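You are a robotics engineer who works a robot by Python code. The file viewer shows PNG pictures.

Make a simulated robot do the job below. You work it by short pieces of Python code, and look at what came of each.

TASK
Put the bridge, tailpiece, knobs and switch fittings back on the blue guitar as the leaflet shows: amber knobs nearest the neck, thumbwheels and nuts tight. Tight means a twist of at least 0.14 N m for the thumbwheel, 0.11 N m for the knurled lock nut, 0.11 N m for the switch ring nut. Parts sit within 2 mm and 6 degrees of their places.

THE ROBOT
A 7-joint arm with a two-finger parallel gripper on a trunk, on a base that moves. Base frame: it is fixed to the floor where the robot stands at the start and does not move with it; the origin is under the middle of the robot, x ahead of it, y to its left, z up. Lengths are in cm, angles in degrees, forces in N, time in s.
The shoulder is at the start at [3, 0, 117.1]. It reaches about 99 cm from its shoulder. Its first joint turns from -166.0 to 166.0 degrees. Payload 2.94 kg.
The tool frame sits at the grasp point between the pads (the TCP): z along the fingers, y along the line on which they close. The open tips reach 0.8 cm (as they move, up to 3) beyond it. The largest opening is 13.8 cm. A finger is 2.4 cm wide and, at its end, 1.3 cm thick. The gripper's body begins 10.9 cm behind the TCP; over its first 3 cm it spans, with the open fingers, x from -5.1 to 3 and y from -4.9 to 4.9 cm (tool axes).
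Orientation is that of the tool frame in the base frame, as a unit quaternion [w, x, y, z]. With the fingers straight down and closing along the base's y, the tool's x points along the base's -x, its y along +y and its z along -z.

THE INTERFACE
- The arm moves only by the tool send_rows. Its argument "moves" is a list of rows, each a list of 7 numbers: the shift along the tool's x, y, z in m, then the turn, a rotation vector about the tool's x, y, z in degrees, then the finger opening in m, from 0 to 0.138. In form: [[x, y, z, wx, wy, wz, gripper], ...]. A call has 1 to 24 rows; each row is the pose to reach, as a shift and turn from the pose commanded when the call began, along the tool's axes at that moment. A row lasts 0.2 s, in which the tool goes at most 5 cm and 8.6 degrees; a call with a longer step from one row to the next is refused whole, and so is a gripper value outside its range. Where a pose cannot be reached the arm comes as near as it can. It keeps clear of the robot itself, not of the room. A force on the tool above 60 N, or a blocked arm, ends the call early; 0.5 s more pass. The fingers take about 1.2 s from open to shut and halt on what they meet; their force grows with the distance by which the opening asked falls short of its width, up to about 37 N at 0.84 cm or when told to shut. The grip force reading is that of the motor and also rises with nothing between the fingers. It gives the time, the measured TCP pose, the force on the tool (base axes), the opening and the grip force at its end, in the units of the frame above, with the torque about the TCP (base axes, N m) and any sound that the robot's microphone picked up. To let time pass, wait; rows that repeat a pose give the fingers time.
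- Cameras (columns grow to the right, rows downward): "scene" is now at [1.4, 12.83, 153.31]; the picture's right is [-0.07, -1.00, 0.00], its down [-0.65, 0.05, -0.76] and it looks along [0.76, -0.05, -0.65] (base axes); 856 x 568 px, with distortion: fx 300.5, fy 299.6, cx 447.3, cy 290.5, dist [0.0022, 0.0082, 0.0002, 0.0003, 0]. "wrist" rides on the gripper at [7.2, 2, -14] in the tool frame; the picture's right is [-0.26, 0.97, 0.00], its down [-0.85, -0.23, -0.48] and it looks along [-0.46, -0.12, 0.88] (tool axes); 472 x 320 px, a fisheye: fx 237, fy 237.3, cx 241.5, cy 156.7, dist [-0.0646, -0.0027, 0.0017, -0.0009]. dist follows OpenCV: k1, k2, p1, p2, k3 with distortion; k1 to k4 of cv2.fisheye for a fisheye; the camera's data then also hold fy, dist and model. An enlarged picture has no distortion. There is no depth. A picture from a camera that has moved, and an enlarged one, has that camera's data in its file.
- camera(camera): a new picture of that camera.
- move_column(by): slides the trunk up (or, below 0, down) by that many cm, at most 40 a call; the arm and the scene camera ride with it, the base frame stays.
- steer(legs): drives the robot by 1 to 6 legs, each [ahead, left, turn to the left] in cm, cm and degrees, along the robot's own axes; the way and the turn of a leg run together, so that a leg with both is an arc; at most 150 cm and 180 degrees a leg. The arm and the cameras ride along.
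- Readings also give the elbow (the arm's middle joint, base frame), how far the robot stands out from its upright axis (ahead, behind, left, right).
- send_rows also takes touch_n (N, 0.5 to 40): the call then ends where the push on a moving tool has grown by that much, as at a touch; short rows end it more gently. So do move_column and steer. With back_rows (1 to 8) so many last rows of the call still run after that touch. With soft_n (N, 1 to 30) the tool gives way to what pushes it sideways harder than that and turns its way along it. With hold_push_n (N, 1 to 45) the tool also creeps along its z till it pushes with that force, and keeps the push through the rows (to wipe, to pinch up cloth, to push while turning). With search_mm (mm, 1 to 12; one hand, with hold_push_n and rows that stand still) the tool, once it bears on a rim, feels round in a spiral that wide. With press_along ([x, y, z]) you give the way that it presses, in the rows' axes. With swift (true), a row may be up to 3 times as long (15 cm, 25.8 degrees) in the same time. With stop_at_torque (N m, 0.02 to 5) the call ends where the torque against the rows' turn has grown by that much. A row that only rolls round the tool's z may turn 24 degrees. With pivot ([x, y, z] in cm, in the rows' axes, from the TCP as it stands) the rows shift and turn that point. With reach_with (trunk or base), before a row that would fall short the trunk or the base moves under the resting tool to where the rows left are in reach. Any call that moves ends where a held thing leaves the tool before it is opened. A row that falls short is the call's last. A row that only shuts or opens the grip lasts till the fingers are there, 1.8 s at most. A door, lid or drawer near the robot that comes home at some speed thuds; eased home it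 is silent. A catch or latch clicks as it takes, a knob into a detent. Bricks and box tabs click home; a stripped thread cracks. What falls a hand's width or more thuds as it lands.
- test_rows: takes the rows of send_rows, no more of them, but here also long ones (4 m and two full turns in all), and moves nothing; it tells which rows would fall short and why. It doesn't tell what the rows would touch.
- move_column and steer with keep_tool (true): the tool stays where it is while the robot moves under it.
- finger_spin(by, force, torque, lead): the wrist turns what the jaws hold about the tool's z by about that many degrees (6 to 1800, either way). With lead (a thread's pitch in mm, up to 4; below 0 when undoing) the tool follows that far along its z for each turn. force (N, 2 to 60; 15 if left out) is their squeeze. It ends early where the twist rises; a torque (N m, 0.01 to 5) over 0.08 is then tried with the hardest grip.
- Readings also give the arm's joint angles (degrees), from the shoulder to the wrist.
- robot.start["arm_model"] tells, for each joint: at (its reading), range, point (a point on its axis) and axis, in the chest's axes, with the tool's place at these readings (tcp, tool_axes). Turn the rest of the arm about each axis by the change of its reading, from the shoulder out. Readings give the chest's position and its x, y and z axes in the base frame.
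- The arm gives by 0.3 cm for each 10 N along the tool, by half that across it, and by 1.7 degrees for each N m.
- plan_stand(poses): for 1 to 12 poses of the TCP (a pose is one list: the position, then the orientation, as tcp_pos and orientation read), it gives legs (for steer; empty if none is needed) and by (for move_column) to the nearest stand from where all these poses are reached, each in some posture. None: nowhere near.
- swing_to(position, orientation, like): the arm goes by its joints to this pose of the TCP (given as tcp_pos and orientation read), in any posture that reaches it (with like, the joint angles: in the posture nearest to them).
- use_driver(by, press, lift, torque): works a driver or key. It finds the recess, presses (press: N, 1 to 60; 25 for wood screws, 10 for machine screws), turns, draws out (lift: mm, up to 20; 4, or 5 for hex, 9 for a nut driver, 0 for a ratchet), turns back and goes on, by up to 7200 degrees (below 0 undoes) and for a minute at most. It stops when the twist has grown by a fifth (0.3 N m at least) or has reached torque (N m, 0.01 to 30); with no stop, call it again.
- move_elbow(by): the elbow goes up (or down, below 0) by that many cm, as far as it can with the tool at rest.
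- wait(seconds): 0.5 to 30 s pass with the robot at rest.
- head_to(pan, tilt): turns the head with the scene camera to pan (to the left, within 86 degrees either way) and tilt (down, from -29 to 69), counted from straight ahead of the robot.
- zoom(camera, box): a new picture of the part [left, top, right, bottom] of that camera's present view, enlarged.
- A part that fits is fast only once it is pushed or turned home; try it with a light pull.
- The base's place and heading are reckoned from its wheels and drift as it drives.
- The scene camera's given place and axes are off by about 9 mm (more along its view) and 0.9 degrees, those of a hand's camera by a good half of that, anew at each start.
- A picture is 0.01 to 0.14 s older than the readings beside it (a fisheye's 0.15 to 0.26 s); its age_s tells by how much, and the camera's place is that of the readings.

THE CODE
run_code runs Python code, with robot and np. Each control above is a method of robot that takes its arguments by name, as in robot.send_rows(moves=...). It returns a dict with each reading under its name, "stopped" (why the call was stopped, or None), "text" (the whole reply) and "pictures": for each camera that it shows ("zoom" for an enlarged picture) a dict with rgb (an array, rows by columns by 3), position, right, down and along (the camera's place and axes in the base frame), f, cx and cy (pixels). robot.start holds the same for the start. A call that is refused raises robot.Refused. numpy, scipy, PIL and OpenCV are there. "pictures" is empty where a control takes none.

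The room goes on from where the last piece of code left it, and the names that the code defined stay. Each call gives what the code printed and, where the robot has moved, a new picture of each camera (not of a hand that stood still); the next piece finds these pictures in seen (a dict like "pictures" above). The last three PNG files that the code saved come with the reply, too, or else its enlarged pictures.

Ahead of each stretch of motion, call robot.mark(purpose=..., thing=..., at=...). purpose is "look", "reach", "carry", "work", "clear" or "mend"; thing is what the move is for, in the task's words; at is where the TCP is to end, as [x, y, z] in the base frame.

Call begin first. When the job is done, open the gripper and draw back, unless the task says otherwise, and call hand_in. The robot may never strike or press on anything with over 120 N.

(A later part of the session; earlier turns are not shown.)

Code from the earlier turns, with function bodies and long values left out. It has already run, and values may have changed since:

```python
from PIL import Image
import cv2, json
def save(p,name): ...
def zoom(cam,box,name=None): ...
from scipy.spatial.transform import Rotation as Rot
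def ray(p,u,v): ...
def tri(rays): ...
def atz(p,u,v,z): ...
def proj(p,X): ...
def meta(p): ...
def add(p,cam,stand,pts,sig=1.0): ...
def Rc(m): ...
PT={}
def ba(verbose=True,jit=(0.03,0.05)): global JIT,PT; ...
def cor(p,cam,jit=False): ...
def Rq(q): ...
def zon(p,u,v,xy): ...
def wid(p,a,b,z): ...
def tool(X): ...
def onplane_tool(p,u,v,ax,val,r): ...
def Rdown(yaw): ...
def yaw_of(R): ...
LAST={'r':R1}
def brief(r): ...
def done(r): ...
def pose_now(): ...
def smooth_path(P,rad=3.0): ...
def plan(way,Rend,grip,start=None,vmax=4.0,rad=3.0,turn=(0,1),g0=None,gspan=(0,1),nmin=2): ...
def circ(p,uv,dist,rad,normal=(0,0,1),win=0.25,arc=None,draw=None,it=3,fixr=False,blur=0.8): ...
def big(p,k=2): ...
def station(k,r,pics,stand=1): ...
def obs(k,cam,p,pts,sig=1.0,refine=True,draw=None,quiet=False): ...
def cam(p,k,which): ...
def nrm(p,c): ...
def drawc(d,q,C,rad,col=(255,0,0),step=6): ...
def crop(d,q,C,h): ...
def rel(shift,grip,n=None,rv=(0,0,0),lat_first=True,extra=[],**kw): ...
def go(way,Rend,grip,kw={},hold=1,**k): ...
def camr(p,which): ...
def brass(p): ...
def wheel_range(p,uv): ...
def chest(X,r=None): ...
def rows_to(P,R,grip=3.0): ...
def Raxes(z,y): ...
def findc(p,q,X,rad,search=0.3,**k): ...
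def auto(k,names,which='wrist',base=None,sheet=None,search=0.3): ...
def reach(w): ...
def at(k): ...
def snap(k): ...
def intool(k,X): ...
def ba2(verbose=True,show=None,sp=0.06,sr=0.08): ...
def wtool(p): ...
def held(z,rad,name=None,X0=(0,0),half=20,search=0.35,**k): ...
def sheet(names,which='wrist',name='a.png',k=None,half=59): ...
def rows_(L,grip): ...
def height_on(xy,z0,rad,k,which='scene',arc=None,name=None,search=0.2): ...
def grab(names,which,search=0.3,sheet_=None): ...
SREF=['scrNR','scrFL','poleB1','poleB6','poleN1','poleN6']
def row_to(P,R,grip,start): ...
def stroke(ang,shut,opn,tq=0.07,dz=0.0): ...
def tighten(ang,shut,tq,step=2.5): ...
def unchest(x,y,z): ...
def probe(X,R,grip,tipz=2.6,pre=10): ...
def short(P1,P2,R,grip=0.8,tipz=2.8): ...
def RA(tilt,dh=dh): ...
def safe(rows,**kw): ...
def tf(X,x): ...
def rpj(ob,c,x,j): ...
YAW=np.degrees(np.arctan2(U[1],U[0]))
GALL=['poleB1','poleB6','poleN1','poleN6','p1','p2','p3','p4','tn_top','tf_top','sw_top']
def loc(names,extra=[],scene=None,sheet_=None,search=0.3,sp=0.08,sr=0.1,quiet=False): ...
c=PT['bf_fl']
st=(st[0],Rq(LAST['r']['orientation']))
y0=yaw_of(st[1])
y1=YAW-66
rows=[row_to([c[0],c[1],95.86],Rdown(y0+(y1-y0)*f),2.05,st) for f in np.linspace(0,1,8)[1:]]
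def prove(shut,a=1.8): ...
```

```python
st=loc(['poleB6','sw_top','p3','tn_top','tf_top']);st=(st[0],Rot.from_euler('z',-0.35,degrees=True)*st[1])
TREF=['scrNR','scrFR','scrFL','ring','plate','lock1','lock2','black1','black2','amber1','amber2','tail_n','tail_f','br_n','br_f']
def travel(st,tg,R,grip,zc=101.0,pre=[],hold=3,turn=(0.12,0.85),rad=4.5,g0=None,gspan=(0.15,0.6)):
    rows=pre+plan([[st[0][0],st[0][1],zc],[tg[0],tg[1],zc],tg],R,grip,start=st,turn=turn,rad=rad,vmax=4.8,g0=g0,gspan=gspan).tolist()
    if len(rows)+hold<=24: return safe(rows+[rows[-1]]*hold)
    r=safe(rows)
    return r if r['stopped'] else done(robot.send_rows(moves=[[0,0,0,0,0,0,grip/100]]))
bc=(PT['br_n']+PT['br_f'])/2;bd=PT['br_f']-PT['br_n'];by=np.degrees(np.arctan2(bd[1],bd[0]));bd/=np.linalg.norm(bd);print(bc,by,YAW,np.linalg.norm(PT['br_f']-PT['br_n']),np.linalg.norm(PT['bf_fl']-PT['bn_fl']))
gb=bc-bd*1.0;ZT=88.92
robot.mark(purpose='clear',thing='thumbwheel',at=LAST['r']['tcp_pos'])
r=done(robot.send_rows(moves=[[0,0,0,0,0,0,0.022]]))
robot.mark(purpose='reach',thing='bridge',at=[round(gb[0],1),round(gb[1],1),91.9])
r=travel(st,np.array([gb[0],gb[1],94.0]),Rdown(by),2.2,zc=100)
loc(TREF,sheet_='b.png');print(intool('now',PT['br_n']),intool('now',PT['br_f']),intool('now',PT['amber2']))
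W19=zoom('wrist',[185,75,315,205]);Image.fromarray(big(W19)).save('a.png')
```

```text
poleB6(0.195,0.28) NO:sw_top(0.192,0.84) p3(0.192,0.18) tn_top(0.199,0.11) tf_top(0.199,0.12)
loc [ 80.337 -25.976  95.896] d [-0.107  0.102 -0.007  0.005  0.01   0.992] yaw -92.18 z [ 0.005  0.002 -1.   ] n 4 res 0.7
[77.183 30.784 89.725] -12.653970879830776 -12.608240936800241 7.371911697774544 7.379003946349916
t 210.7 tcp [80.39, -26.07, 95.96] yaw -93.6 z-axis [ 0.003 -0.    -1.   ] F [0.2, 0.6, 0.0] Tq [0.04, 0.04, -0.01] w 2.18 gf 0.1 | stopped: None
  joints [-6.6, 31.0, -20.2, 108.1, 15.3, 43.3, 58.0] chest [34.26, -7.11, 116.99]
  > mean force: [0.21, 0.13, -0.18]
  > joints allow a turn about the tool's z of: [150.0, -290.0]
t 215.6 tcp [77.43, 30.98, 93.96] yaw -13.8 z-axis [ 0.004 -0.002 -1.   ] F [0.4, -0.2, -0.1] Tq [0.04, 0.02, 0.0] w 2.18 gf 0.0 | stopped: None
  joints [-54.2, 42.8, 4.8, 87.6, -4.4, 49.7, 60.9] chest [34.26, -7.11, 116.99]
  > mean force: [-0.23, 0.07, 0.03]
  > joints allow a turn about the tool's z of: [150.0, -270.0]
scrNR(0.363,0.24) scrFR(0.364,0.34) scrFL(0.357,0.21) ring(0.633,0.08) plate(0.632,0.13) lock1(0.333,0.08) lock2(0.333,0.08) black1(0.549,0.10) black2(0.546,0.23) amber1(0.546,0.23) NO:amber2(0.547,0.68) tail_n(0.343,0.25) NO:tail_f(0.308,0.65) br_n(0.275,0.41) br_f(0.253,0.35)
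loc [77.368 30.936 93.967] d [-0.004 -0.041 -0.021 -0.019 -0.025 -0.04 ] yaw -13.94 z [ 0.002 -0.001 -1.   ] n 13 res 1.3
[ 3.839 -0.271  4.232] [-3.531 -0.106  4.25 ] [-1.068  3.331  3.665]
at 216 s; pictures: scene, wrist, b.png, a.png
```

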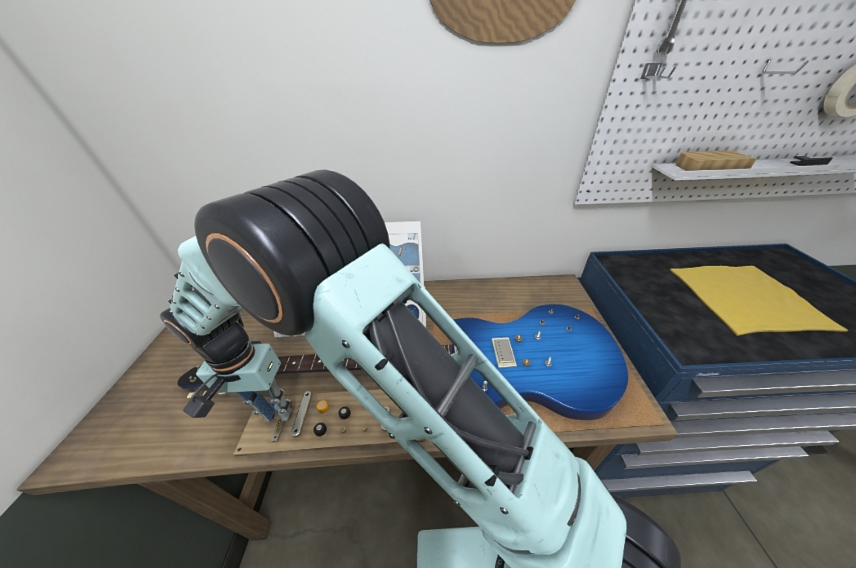

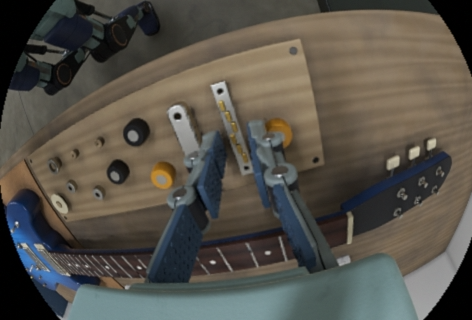

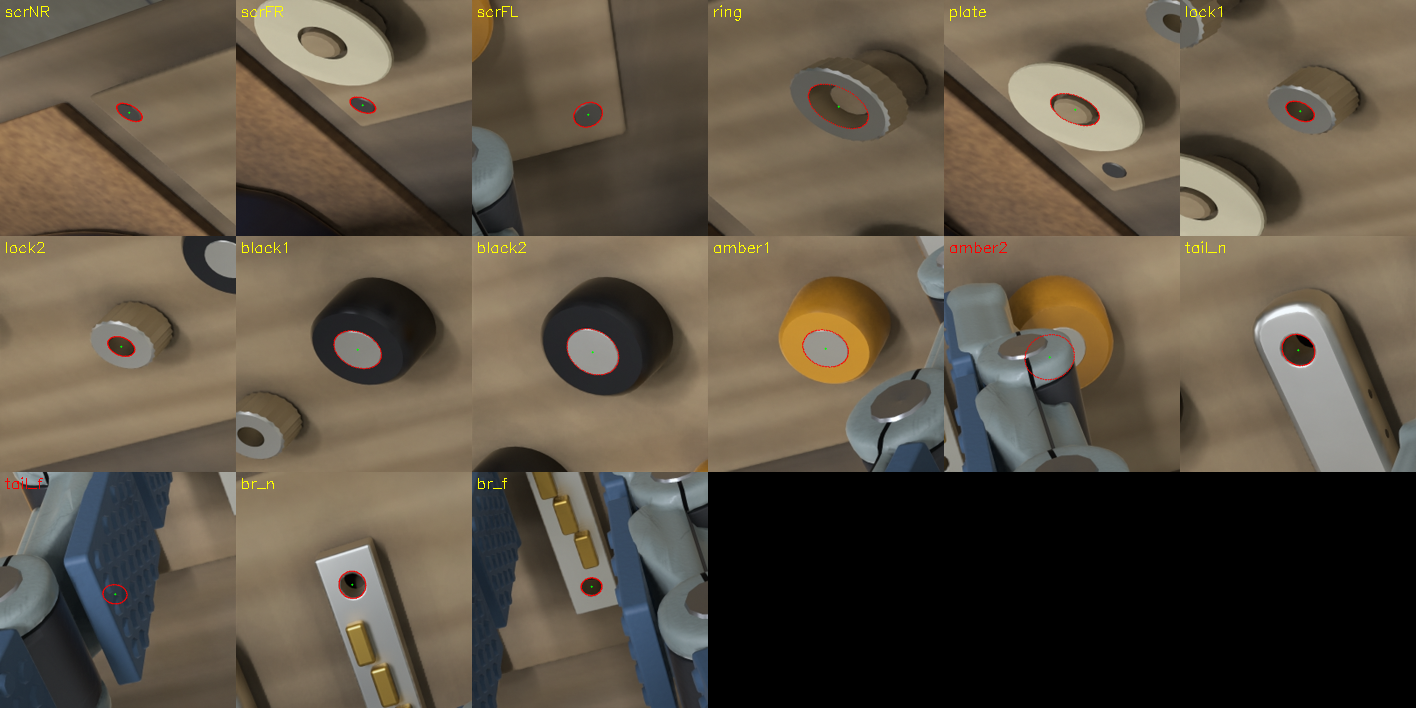

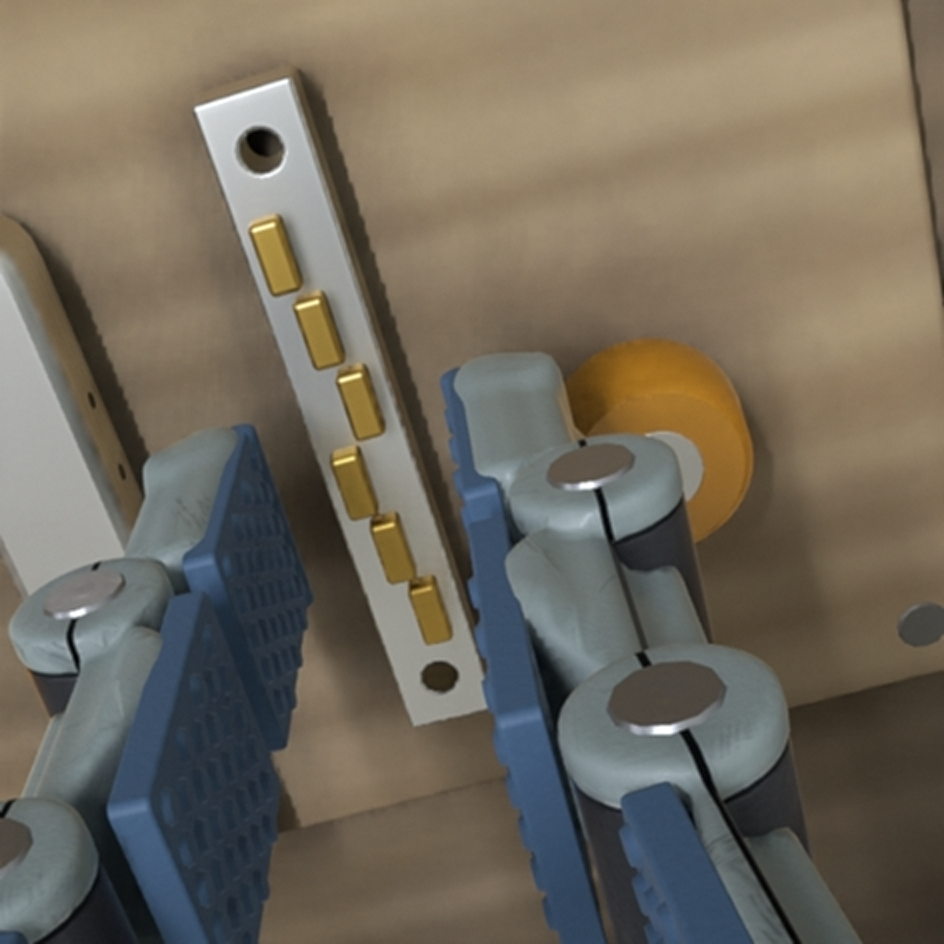

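```python
q=cam(W19,'now','wrist');bw=wid(q,(97.5,53.5),(145,39.5),89.72);print('width',bw)
st=at('now');tg=np.array([gb[0],gb[1],ZT+0.12+2.84])
rows=plan([[tg[0],tg[1],93.4],tg],Rdown(by),2.0,start=st,turn=(0,0.5),rad=0.5,nmin=6).tolist()
rows=[w[:6]+[0.022] for w in rows]
r=safe(rows+[rows[-1]],touch_n=4)
if not r['stopped']:
    BG=round(bw-0.38,2);r=done(robot.send_rows(moves=[[0,0,0,0,0,0,BG/100]]*2))
loc(['scrNR','scrFR','scrFL','ring','lock1','black1','black2','amber1','tail_n']);print(intool('now',PT['br_n']),intool('now',PT['br_f']))
zb_=intool('now',bc)[2]
hn=held(zb_,.25,'a.png',X0=(2.7,0));hf=held(zb_,.25,'b.png',X0=(-4.7,0));print(np.linalg.norm(hn-hf))
```

```text
width 1.124
t 217.3 tcp [76.42, 31.06, 91.89] yaw -12.4 z-axis [-0.002  0.004 -1.   ] F [-1.7, -0.5, 2.8] Tq [-0.1, 0.03, 0.03] w 2.18 gf 0.0 | stopped: None
  joints [-54.7, 43.8, 5.0, 89.7, -4.7, 46.6, 60.7] chest [34.24, -7.13, 116.99]
  > joints allow a turn about the tool's z of: [150.0, -270.0]
t 218.3 tcp [76.39, 31.08, 91.94] yaw -12.4 z-axis [-0.002  0.004 -1.   ] F [0.8, -0.5, -0.1] Tq [0.01, -0.06, 0.02] w 1.19 gf 15.0 | stopped: None
  joints [-54.8, 43.9, 5.0, 89.8, -4.7, 46.5, 60.7] chest [34.26, -7.12, 116.99]
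  > mean force: [0.07, -0.12, 1.3]
  > joints allow a turn about the tool's z of: [150.0, -270.0]
scrNR(0.362,0.26) scrFR(0.364,0.39) scrFL(0.354,0.21) ring(0.629,0.07) lock1(0.331,0.08) black1(0.545,0.21) black2(0.543,0.24) amber1(0.543,0.23) tail_n(0.341,0.28)
loc [76.221 31.027 91.869] d [-0.096 -0.069  0.011 -0.115 -0.047 -0.103] yaw -12.67 z [-0.001  0.001 -1.   ] n 9 res 0.7
[ 2.691 -0.028  2.147] [-4.681 -0.027  2.137]
held [2.686 0.006 2.142] r 0.252 e 0.52
held [-4.425 -0.375  2.142] r 0.215 e 1.23
7.121958661607751
at 218 s; pictures: scene, wrist, a.png, b.png
```

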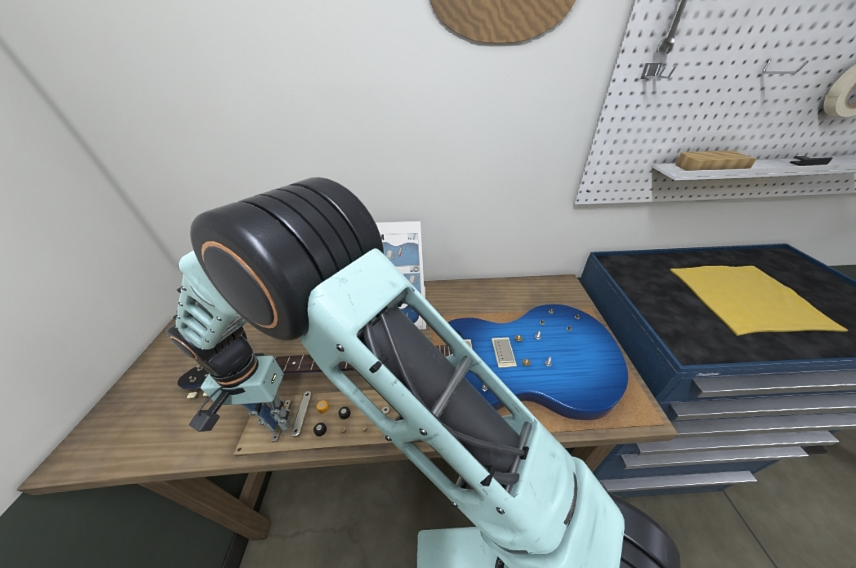

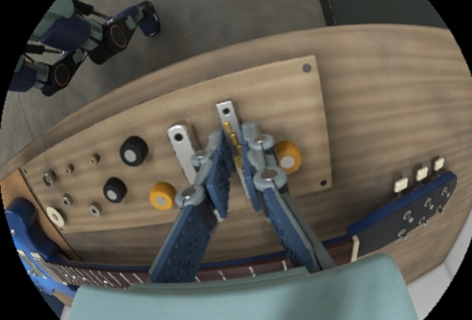

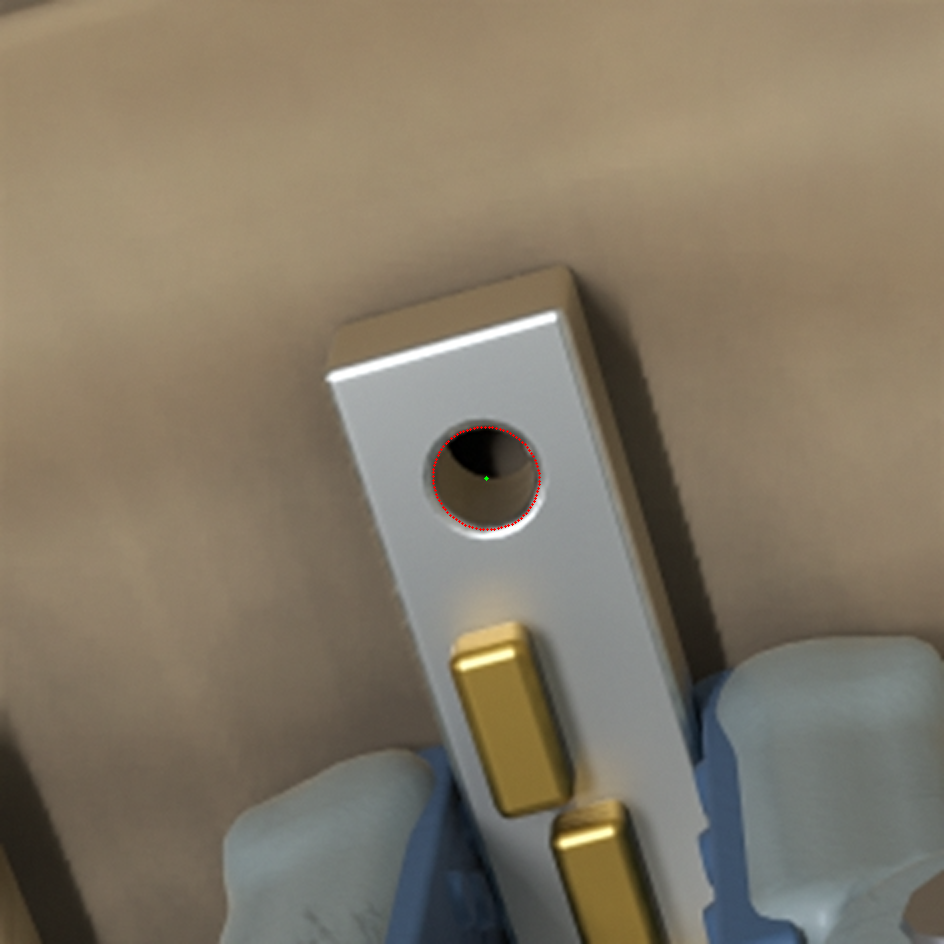

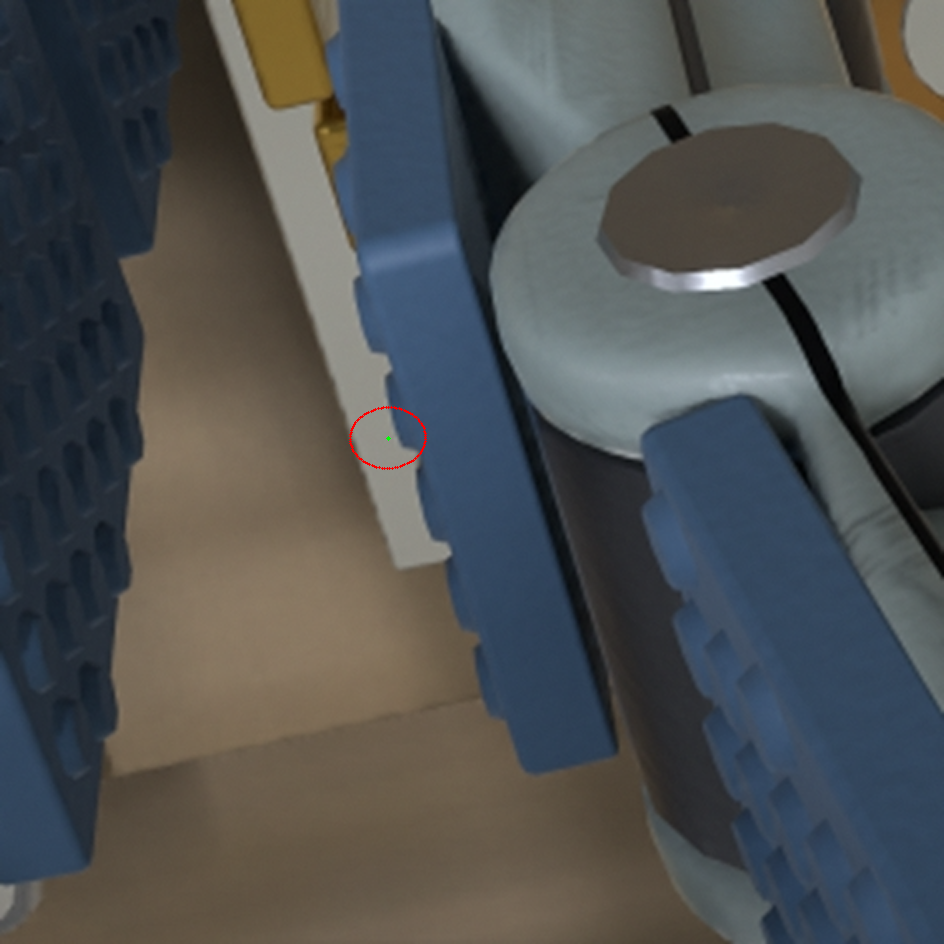

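```python
st=at('now');RT=Rdown(YAW)
tg=PT['bn_fl']+[0,0,1.4+0.55+0.8]-RT.apply(hn)
robot.mark(purpose='carry',thing='bridge',at=[round(tg[0],1),round(tg[1],1),96.3])
r=travel(st,tg,RT,BG,zc=100.5)
loc(GALL,scene=SREF,sheet_='b.png')
hn=held(zb_,.25,None,X0=(2.7,0))
print(intool('now',PT['bn_fl']+[0,0,1.4]),intool('now',PT['bf_fl']+[0,0,1.4]))
W20=zoom('wrist',[180,85,310,215]);d=big(W20);q=wtool(W20)
for x in np.linspace(hn[0]+0.7,hn[0]-8.1,45):
    u=proj(q,[x,-0.6,zb_]);cv2.circle(d,(int(u[0]*2),int(u[1]*2)),1,(255,0,0),-1)
Image.fromarray(d).save('a.png');S20=zoom('scene',[490,320,565,370],'c.png')
```

```text
t 223.2 tcp [76.11, -25.01, 97.92] yaw -12.4 z-axis [-0.    -0.002 -1.   ] F [0.4, -0.8, 0.1] Tq [0.04, -0.01, -0.01] w 1.19 gf 15.2 | stopped: None
  joints [4.0, 22.3, -7.5, 116.5, 4.1, 41.5, -15.1] chest [34.26, -7.11, 116.99]
  > mean force: [-0.12, 0.05, -0.57]
  > joints allow a turn about the tool's z of: [240.0, -210.0]
poleB1(0.195,0.24) poleB6(0.195,0.12) poleN1(0.196,0.19) poleN6(0.196,0.19) NO:p1(0.182,0.64) p2(0.182,0.51) p3(0.194,0.26) p4(0.196,0.16) tn_top(0.198,0.13) NO:tf_top(0.173,0.76)
  drop p2 15.1
scrNR(0.360,0.10) scrFL(0.357,0.14) poleB1(0.197,0.18) poleB6(0.196,0.09) poleN1(0.197,0.17) poleN6(0.197,0.17)
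loc [ 75.845 -24.924  97.89 ] d [-0.199  0.048  0.033  0.015  0.038 -0.099] yaw -12.59 z [-0.002 -0.001 -1.   ] n 7 res 0.3
held [2.692 0.002 2.142] r 0.249 e 0.25
[ 2.733 -0.126  3.509] [-4.646 -0.129  3.495]
at 223 s; pictures: scene, wrist, b.png, a.png, c.png
```

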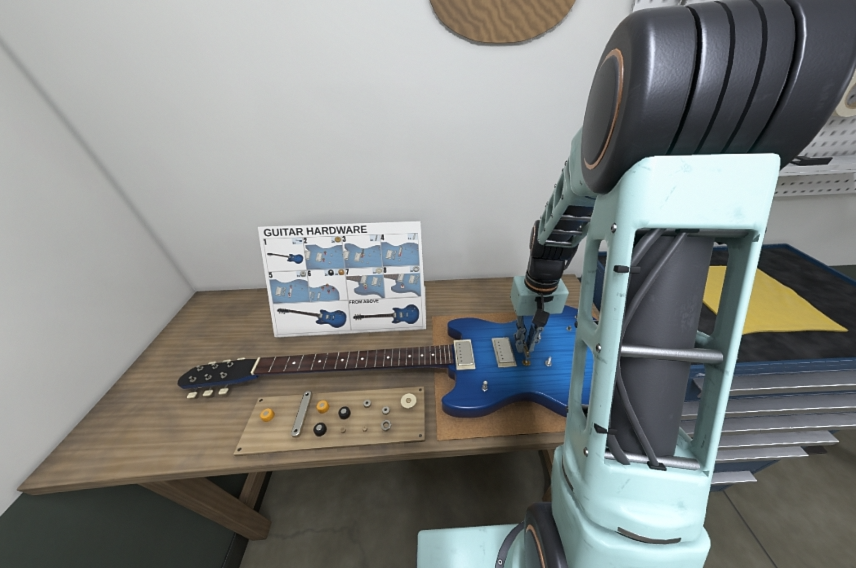

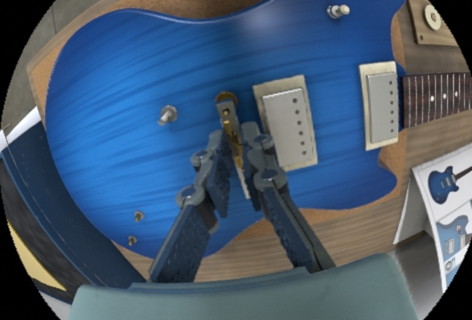

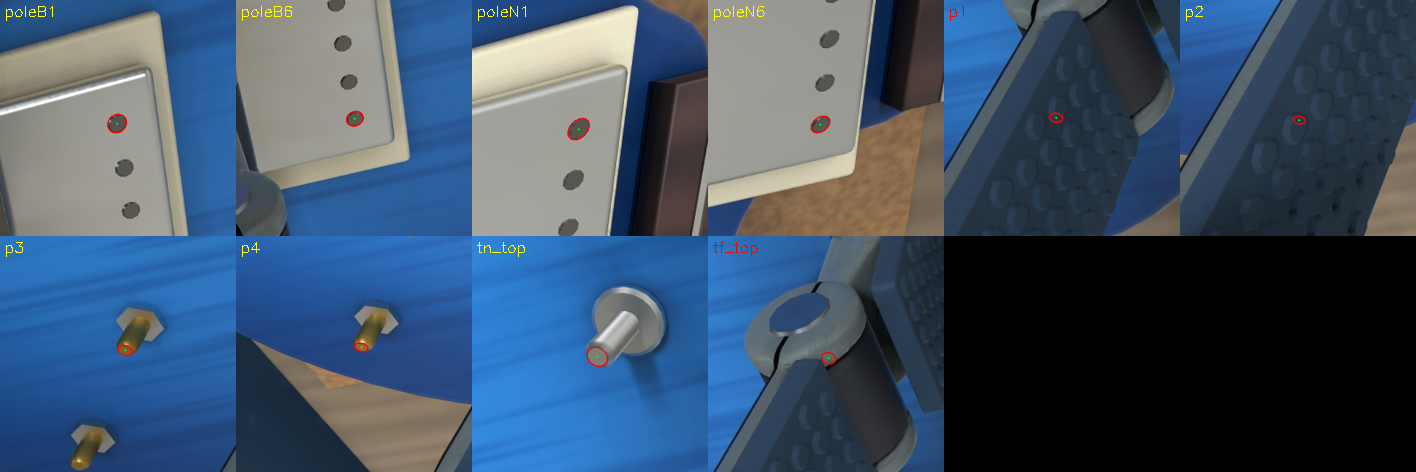

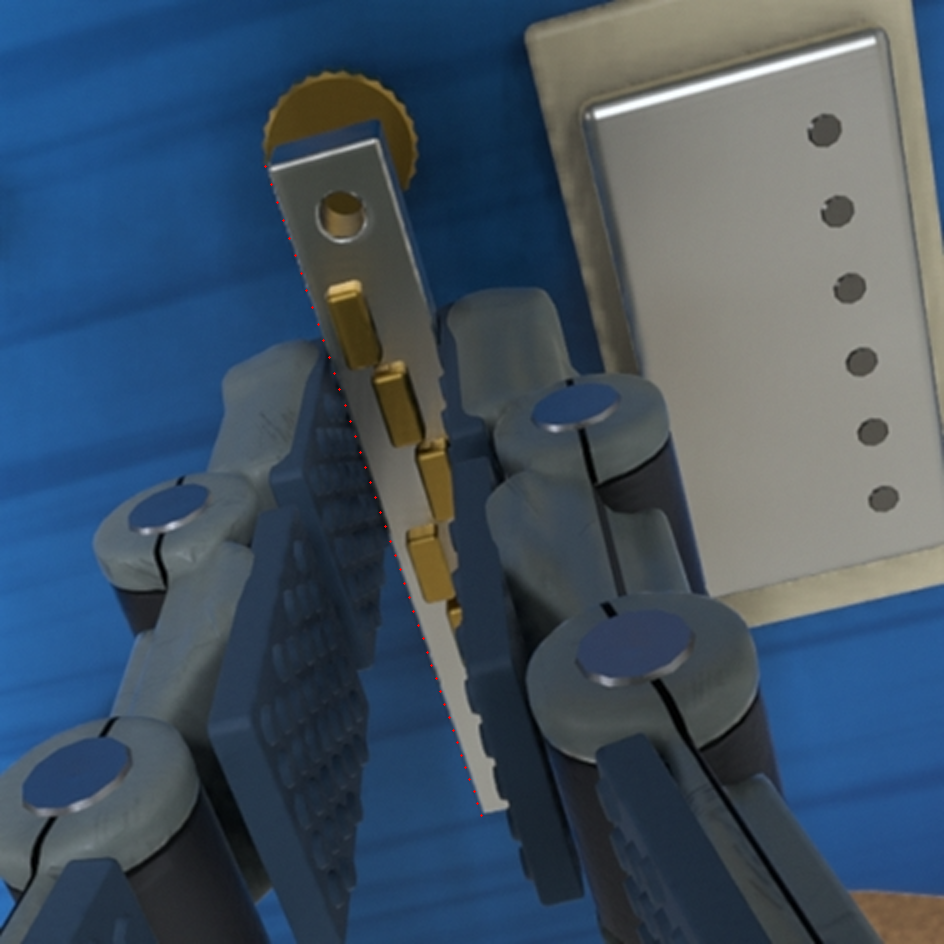

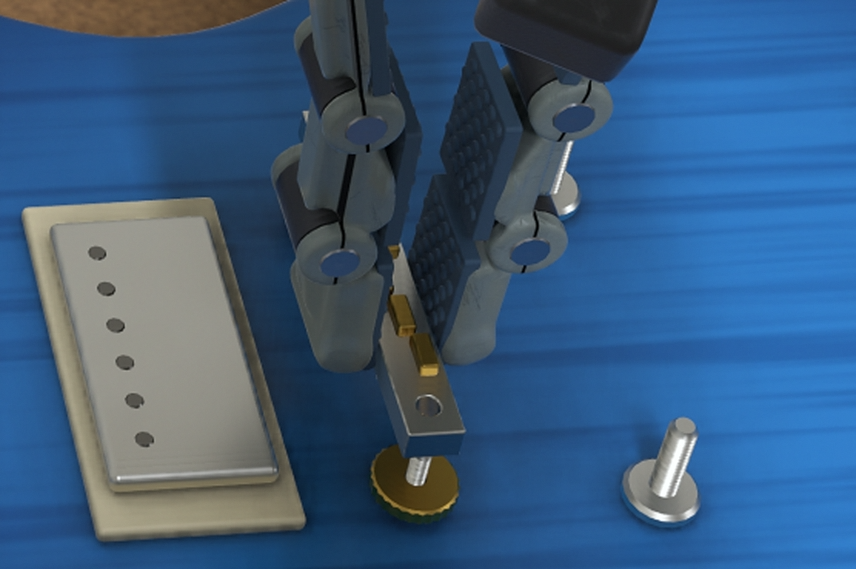

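```python
d=(0.04,-0.125)
L=[(d[0],d[1],z) for z in np.r_[0.1,0.3,np.arange(0.45,1.35,0.15),1.42,1.5,1.56,1.62,1.68,1.74]]
r=safe(rows_(L,BG),touch_n=3)
loc(['poleB1','poleB6','poleN1','poleN6','p3','p4','tn_top'],scene=SREF)
hn2=held(zb_,.25,'a.png',X0=(2.7,0));print('bridge top z',at('now')[0][2]-zb_)
S20=zoom('scene',[490,320,565,370],'c.png')
```

```text
t 226.7 tcp [75.91, -25.03, 96.43] yaw -12.4 z-axis [-0.    -0.002 -1.   ] F [-0.5, 0.0, -0.1] Tq [-0.05, -0.02, 0.01] w 1.19 gf 15.3 | stopped: stopped in row 15: the force on the tool changed by as much as was asked; the commanded pose now lies on the row's line, as far along as the tool got
  joints [4.4, 24.1, -7.3, 117.0, 4.5, 39.2, -15.5] chest [34.25, -7.11, 116.99]
  > joints allow a turn about the tool's z of: [240.0, -210.0]
  > stopped in row 15: the force on the tool changed by as much as was asked; the commanded pose now lies on the row's line, as far along as the tool got
poleB1(0.196,0.26) poleB6(0.196,0.22) poleN1(0.197,0.22) poleN6(0.198,0.20) p3(0.195,0.19) p4(0.196,0.16) tn_top(0.200,0.13)
scrNR(0.360,0.11) scrFL(0.357,0.16) poleB1(0.196,0.17) poleB6(0.196,0.09) poleN1(0.197,0.18) poleN6(0.197,0.16)
loc [ 75.825 -25.042  96.334] d [-0.148  0.038 -0.047  0.005 -0.003 -0.089] yaw -12.61 z [-0.002 -0.001 -1.   ] n 7 res 0.2
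held [2.694 0.002 2.142] r 0.248 e 0.52
bridge top z 94.19132407428236
at 227 s; pictures: scene, wrist, a.png, c.png
```

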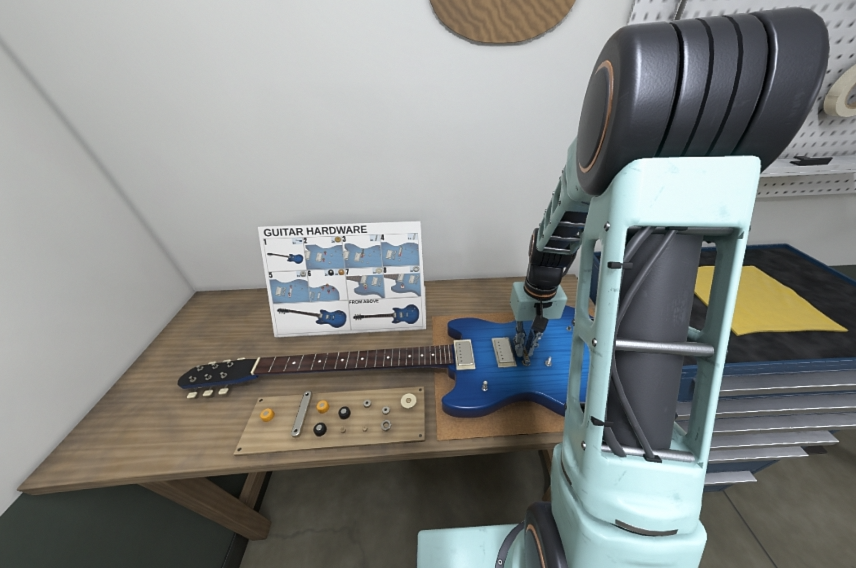

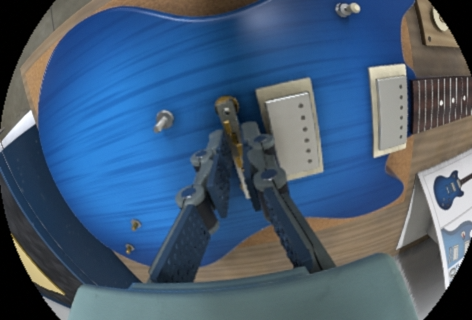

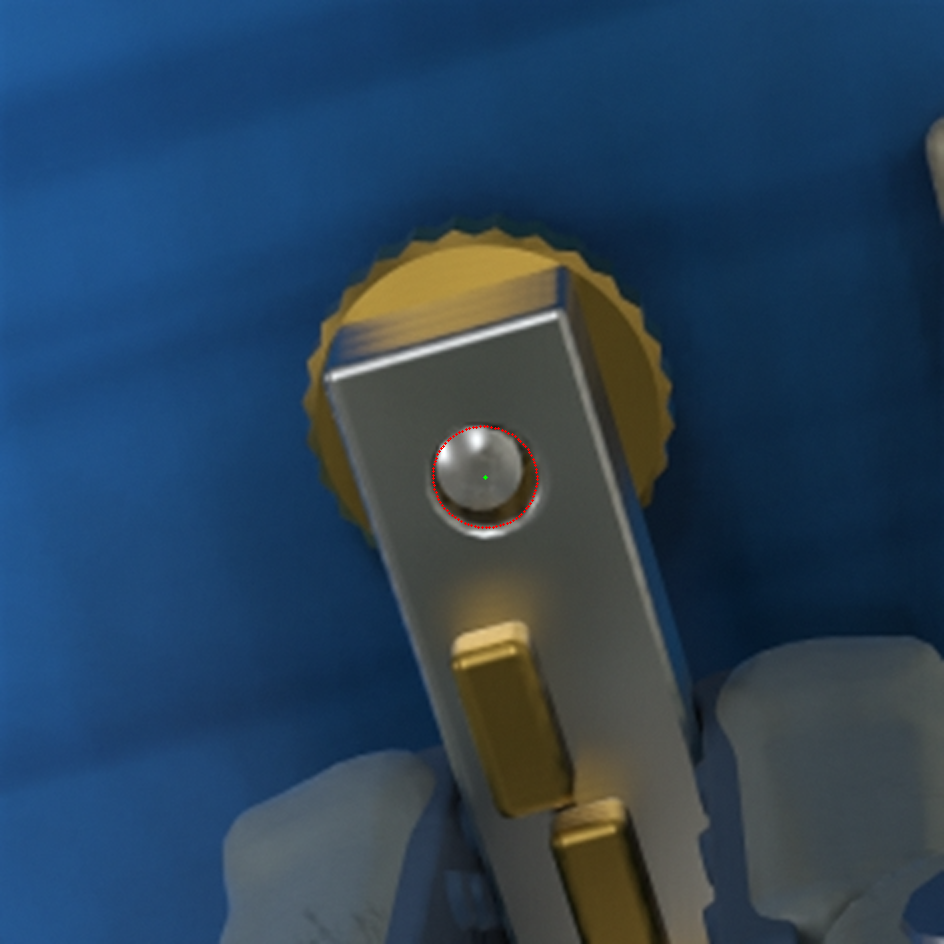

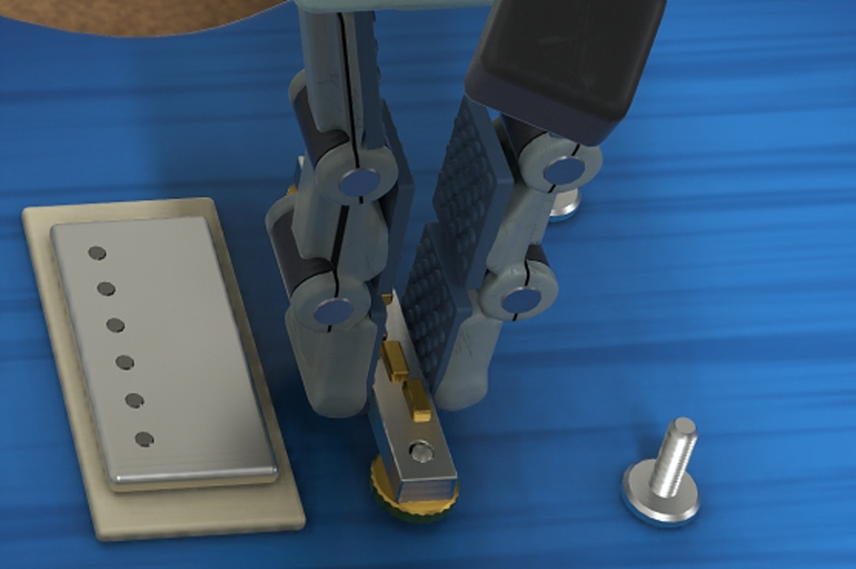

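```python
st=at('now')
robot.mark(purpose='work',thing='bridge',at=LAST['r']['tcp_pos'])
r=done(robot.send_rows(moves=rows_([(0,0,0.12),(0,0,0.24)],BG)))
robot.mark(purpose='clear',thing='bridge',at=LAST['r']['tcp_pos'])
r=done(robot.send_rows(moves=rows_([(0,0,-0.24)],BG)+rows_([(0,0,-0.24)],2.0)))
tc=(PT['tail_n']+PT['tail_f'])/2;td=PT['tail_f']-PT['tail_n'];ty=np.degrees(np.arctan2(td[1],td[0]));print(ty,np.linalg.norm(td),np.linalg.norm(PT['tf_top']-PT['tn_top']));td/=np.linalg.norm(td)
gt=tc-td*0.8
robot.mark(purpose='reach',thing='tailpiece',at=[round(gt[0],1),round(gt[1],1),92.0])
r=travel(st,np.array([gt[0],gt[1],94.0]),Rdown(ty),2.6,zc=100,g0=2.0)
TREF=[n for n in TREF if not n.startswith('br_')]
loc(TREF,scene=['poleB1','poleB6','p2','tn_top']);print(intool('now',PT['tail_n']),intool('now',PT['tail_f']),intool('now',PT['amber1']))
W21=zoom('wrist',[175,75,305,205]);Image.fromarray(big(W21)).save('a.png');S21=zoom('scene',[490,320,565,370],'c.png')
```

```text
t 227.1 tcp [75.9, -25.03, 96.43] yaw -12.4 z-axis [-0.    -0.002 -1.   ] F [-1.8, 0.1, 5.2] Tq [-0.01, -0.05, 0.0] w 1.19 gf 14.7 | stopped: None
  joints [4.4, 24.1, -7.3, 117.0, 4.5, 39.2, -15.5] chest [34.23, -7.1, 117.0]
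  > joints allow a turn about the tool's z of: [240.0, -210.0]
t 227.8 tcp [75.9, -25.02, 96.42] yaw -12.4 z-axis [-0.    -0.002 -1.   ] F [0.2, -0.4, 0.7] Tq [0.01, -0.01, 0.0] w 2.03 gf 0.0 | stopped: None
  joints [4.4, 24.1, -7.3, 117.0, 4.5, 39.2, -15.6] chest [34.26, -7.11, 116.98]
  > joints allow a turn about the tool's z of: [240.0, -210.0]
-12.637182680494211 8.172898972944354 8.190043743879356
t 232.3 tcp [76.7, 26.77, 93.9] yaw -12.5 z-axis [-0.    -0.004 -1.   ] F [0.2, 0.5, 0.5] Tq [0.03, 0.01, -0.01] w 2.64 gf 0.0 | stopped: None
  joints [-50.8, 38.5, 5.5, 95.9, -5.1, 45.9, 57.7] chest [34.26, -7.11, 116.99]
  > mean force: [-0.16, 0.12, 0.22]
  > joints allow a turn about the tool's z of: [160.0, -270.0]
scrNR(0.360,0.24) scrFR(0.361,0.34) scrFL(0.356,0.20) ring(0.632,0.09) plate(0.630,0.08) lock1(0.333,0.08) lock2(0.332,0.09) black1(0.545,0.20) black2(0.541,0.25) NO:amber1(0.519,1.17) amber2(0.541,0.35) tail_n(0.345,0.42) tail_f(0.341,0.22)
poleB1(0.183,0.55) poleB6(0.174,0.58) p2(0.201,0.22) tn_top(0.198,0.09)
  drop poleB6 18.3
  drop poleB1 12.0
loc [76.603 26.762 93.976] d [-0.063 -0.043  0.061 -0.011 -0.038 -0.038] yaw -12.66 z [ 0.001 -0.004 -1.   ] n 12 res 1.0
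[3.22  0.112 3.852] [-4.953  0.115  3.873] [-2.006 -3.95   3.695]
at 232 s; pictures: scene, wrist, a.png, c.png
```

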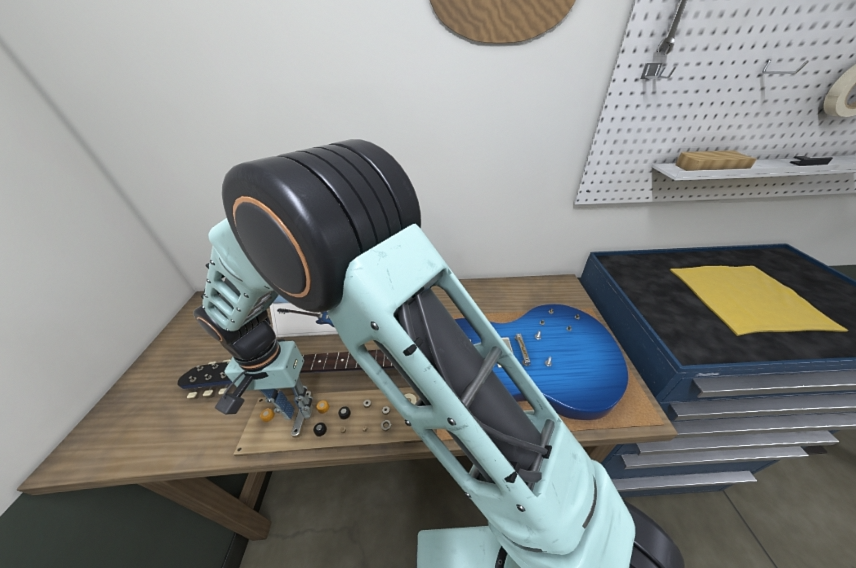

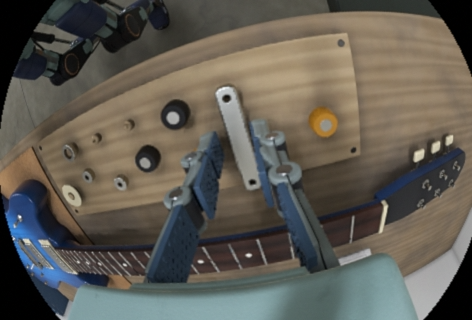

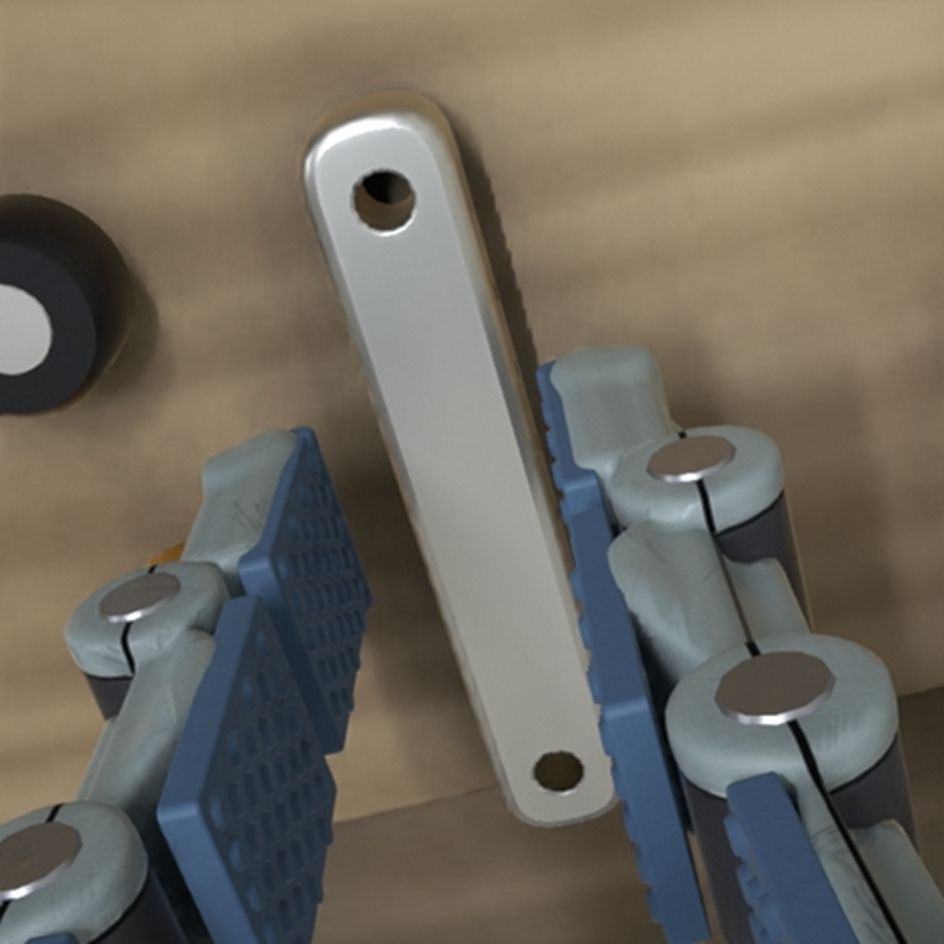

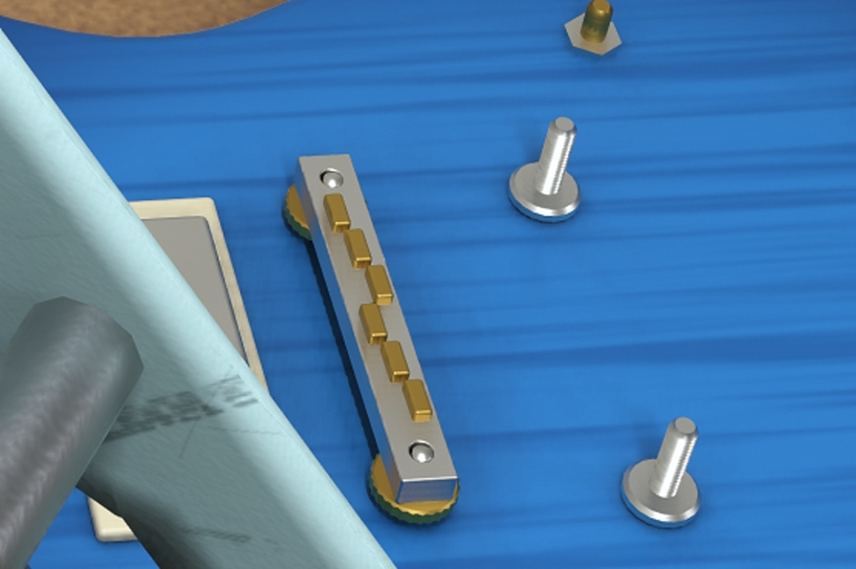

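```python
TG=1.15
r=rel([-0.06,0.11,1.88],2.6,extra=[TG,TG])
st=loc(['scrNR','scrFR','scrFL','ring','lock1','black1','black2','amber2']);zt_=intool('now',tc)[2]
hn=held(zt_,.344,None,X0=(3.28,0))
assert 1.5<r['grip_width']<2.0 and abs(hn[1])<0.1
RT=Rdown(YAW);tg=PT['tn_top']+[0,0,0.55+1.2]-RT.apply(hn)
robot.mark(purpose='carry',thing='tailpiece',at=[round(tg[0],1),round(tg[1],1),96.3])
r=travel(st,tg,RT,TG,zc=101)
loc(GALL,scene=['scrNR','scrFL','poleN1','poleN6'],sheet_='b.png')
hn=held(zt_,.344,None,X0=(3.28,0))
print(intool('now',PT['tn_top']),intool('now',PT['tf_top']))
W22=zoom('wrist',[175,75,315,215]);d=big(W22);q=wtool(W22)
for x in np.linspace(hn[0]+0.3,hn[0]-8.5,45):
    u=proj(q,[x,-r['grip_width']/2,zt_+0.25]);cv2.circle(d,(int(u[0]*2),int(u[1]*2)),1,(255,0,0),-1)
Image.fromarray(d).save('a.png')
```

```text
t 234.6 tcp [76.87, 26.74, 92.15] yaw -12.5 z-axis [-0.    -0.004 -1.   ] F [-1.0, 0.2, -0.7] Tq [-0.01, 0.02, 0.03] w 1.78 gf 21.4 | stopped: None
  joints [-50.9, 40.4, 5.3, 96.0, -5.2, 43.9, 57.8] chest [34.26, -7.11, 116.99]
  > mean force: [0.3, -0.11, 0.13]
  > joints allow a turn about the tool's z of: [160.0, -270.0]
scrNR(0.359,0.22) scrFR(0.361,0.35) scrFL(0.356,0.21) ring(0.628,0.09) lock1(0.331,0.09) black1(0.544,0.22) black2(0.539,0.40) amber2(0.538,0.38)
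loc [76.666 26.768 92.156] d [-0.122 -0.016  0.045 -0.064 -0.031 -0.079] yaw -12.66 z [ 0.001 -0.004 -1.   ] n 8 res 0.6
held [ 3.266 -0.008  2.042] r 0.343 e 0.38
t 239.5 tcp [75.08, -30.16, 98.7] yaw -12.5 z-axis [ 0.002  0.002 -1.   ] F [-0.3, -0.4, -1.1] Tq [0.02, 0.0, 0.0] w 1.78 gf 21.9 | stopped: None
  joints [9.9, 23.2, -8.7, 113.4, 5.1, 43.7, -22.6] chest [34.26, -7.12, 116.99]
  > mean force: [-0.3, 0.06, -0.86]
  > joints allow a turn about the tool's z of: [240.0, -210.0]
poleB1(0.196,0.22) poleB6(0.196,0.11) poleN1(0.197,0.08) poleN6(0.198,0.17) p1(0.202,0.11) p2(0.201,0.19) p3(0.201,0.17) p4(0.190,0.24) NO:tn_top(0.183,0.89) NO:tf_top(0.201,1.21)
scrNR(0.360,0.10) scrFL(0.357,0.16) poleN1(0.197,0.17) poleN6(0.198,0.13)
loc [ 74.881 -30.009  98.705] d [-0.11   0.089  0.006 -0.002  0.04  -0.08 ] yaw -12.60 z [ 0.001  0.001 -1.   ] n 8 res 0.7
held [ 3.264 -0.011  2.042] r 0.342 e 0.39
[ 3.314 -0.169  3.539] [-4.876 -0.169  3.549]
at 240 s; pictures: scene, wrist, b.png, a.png
```

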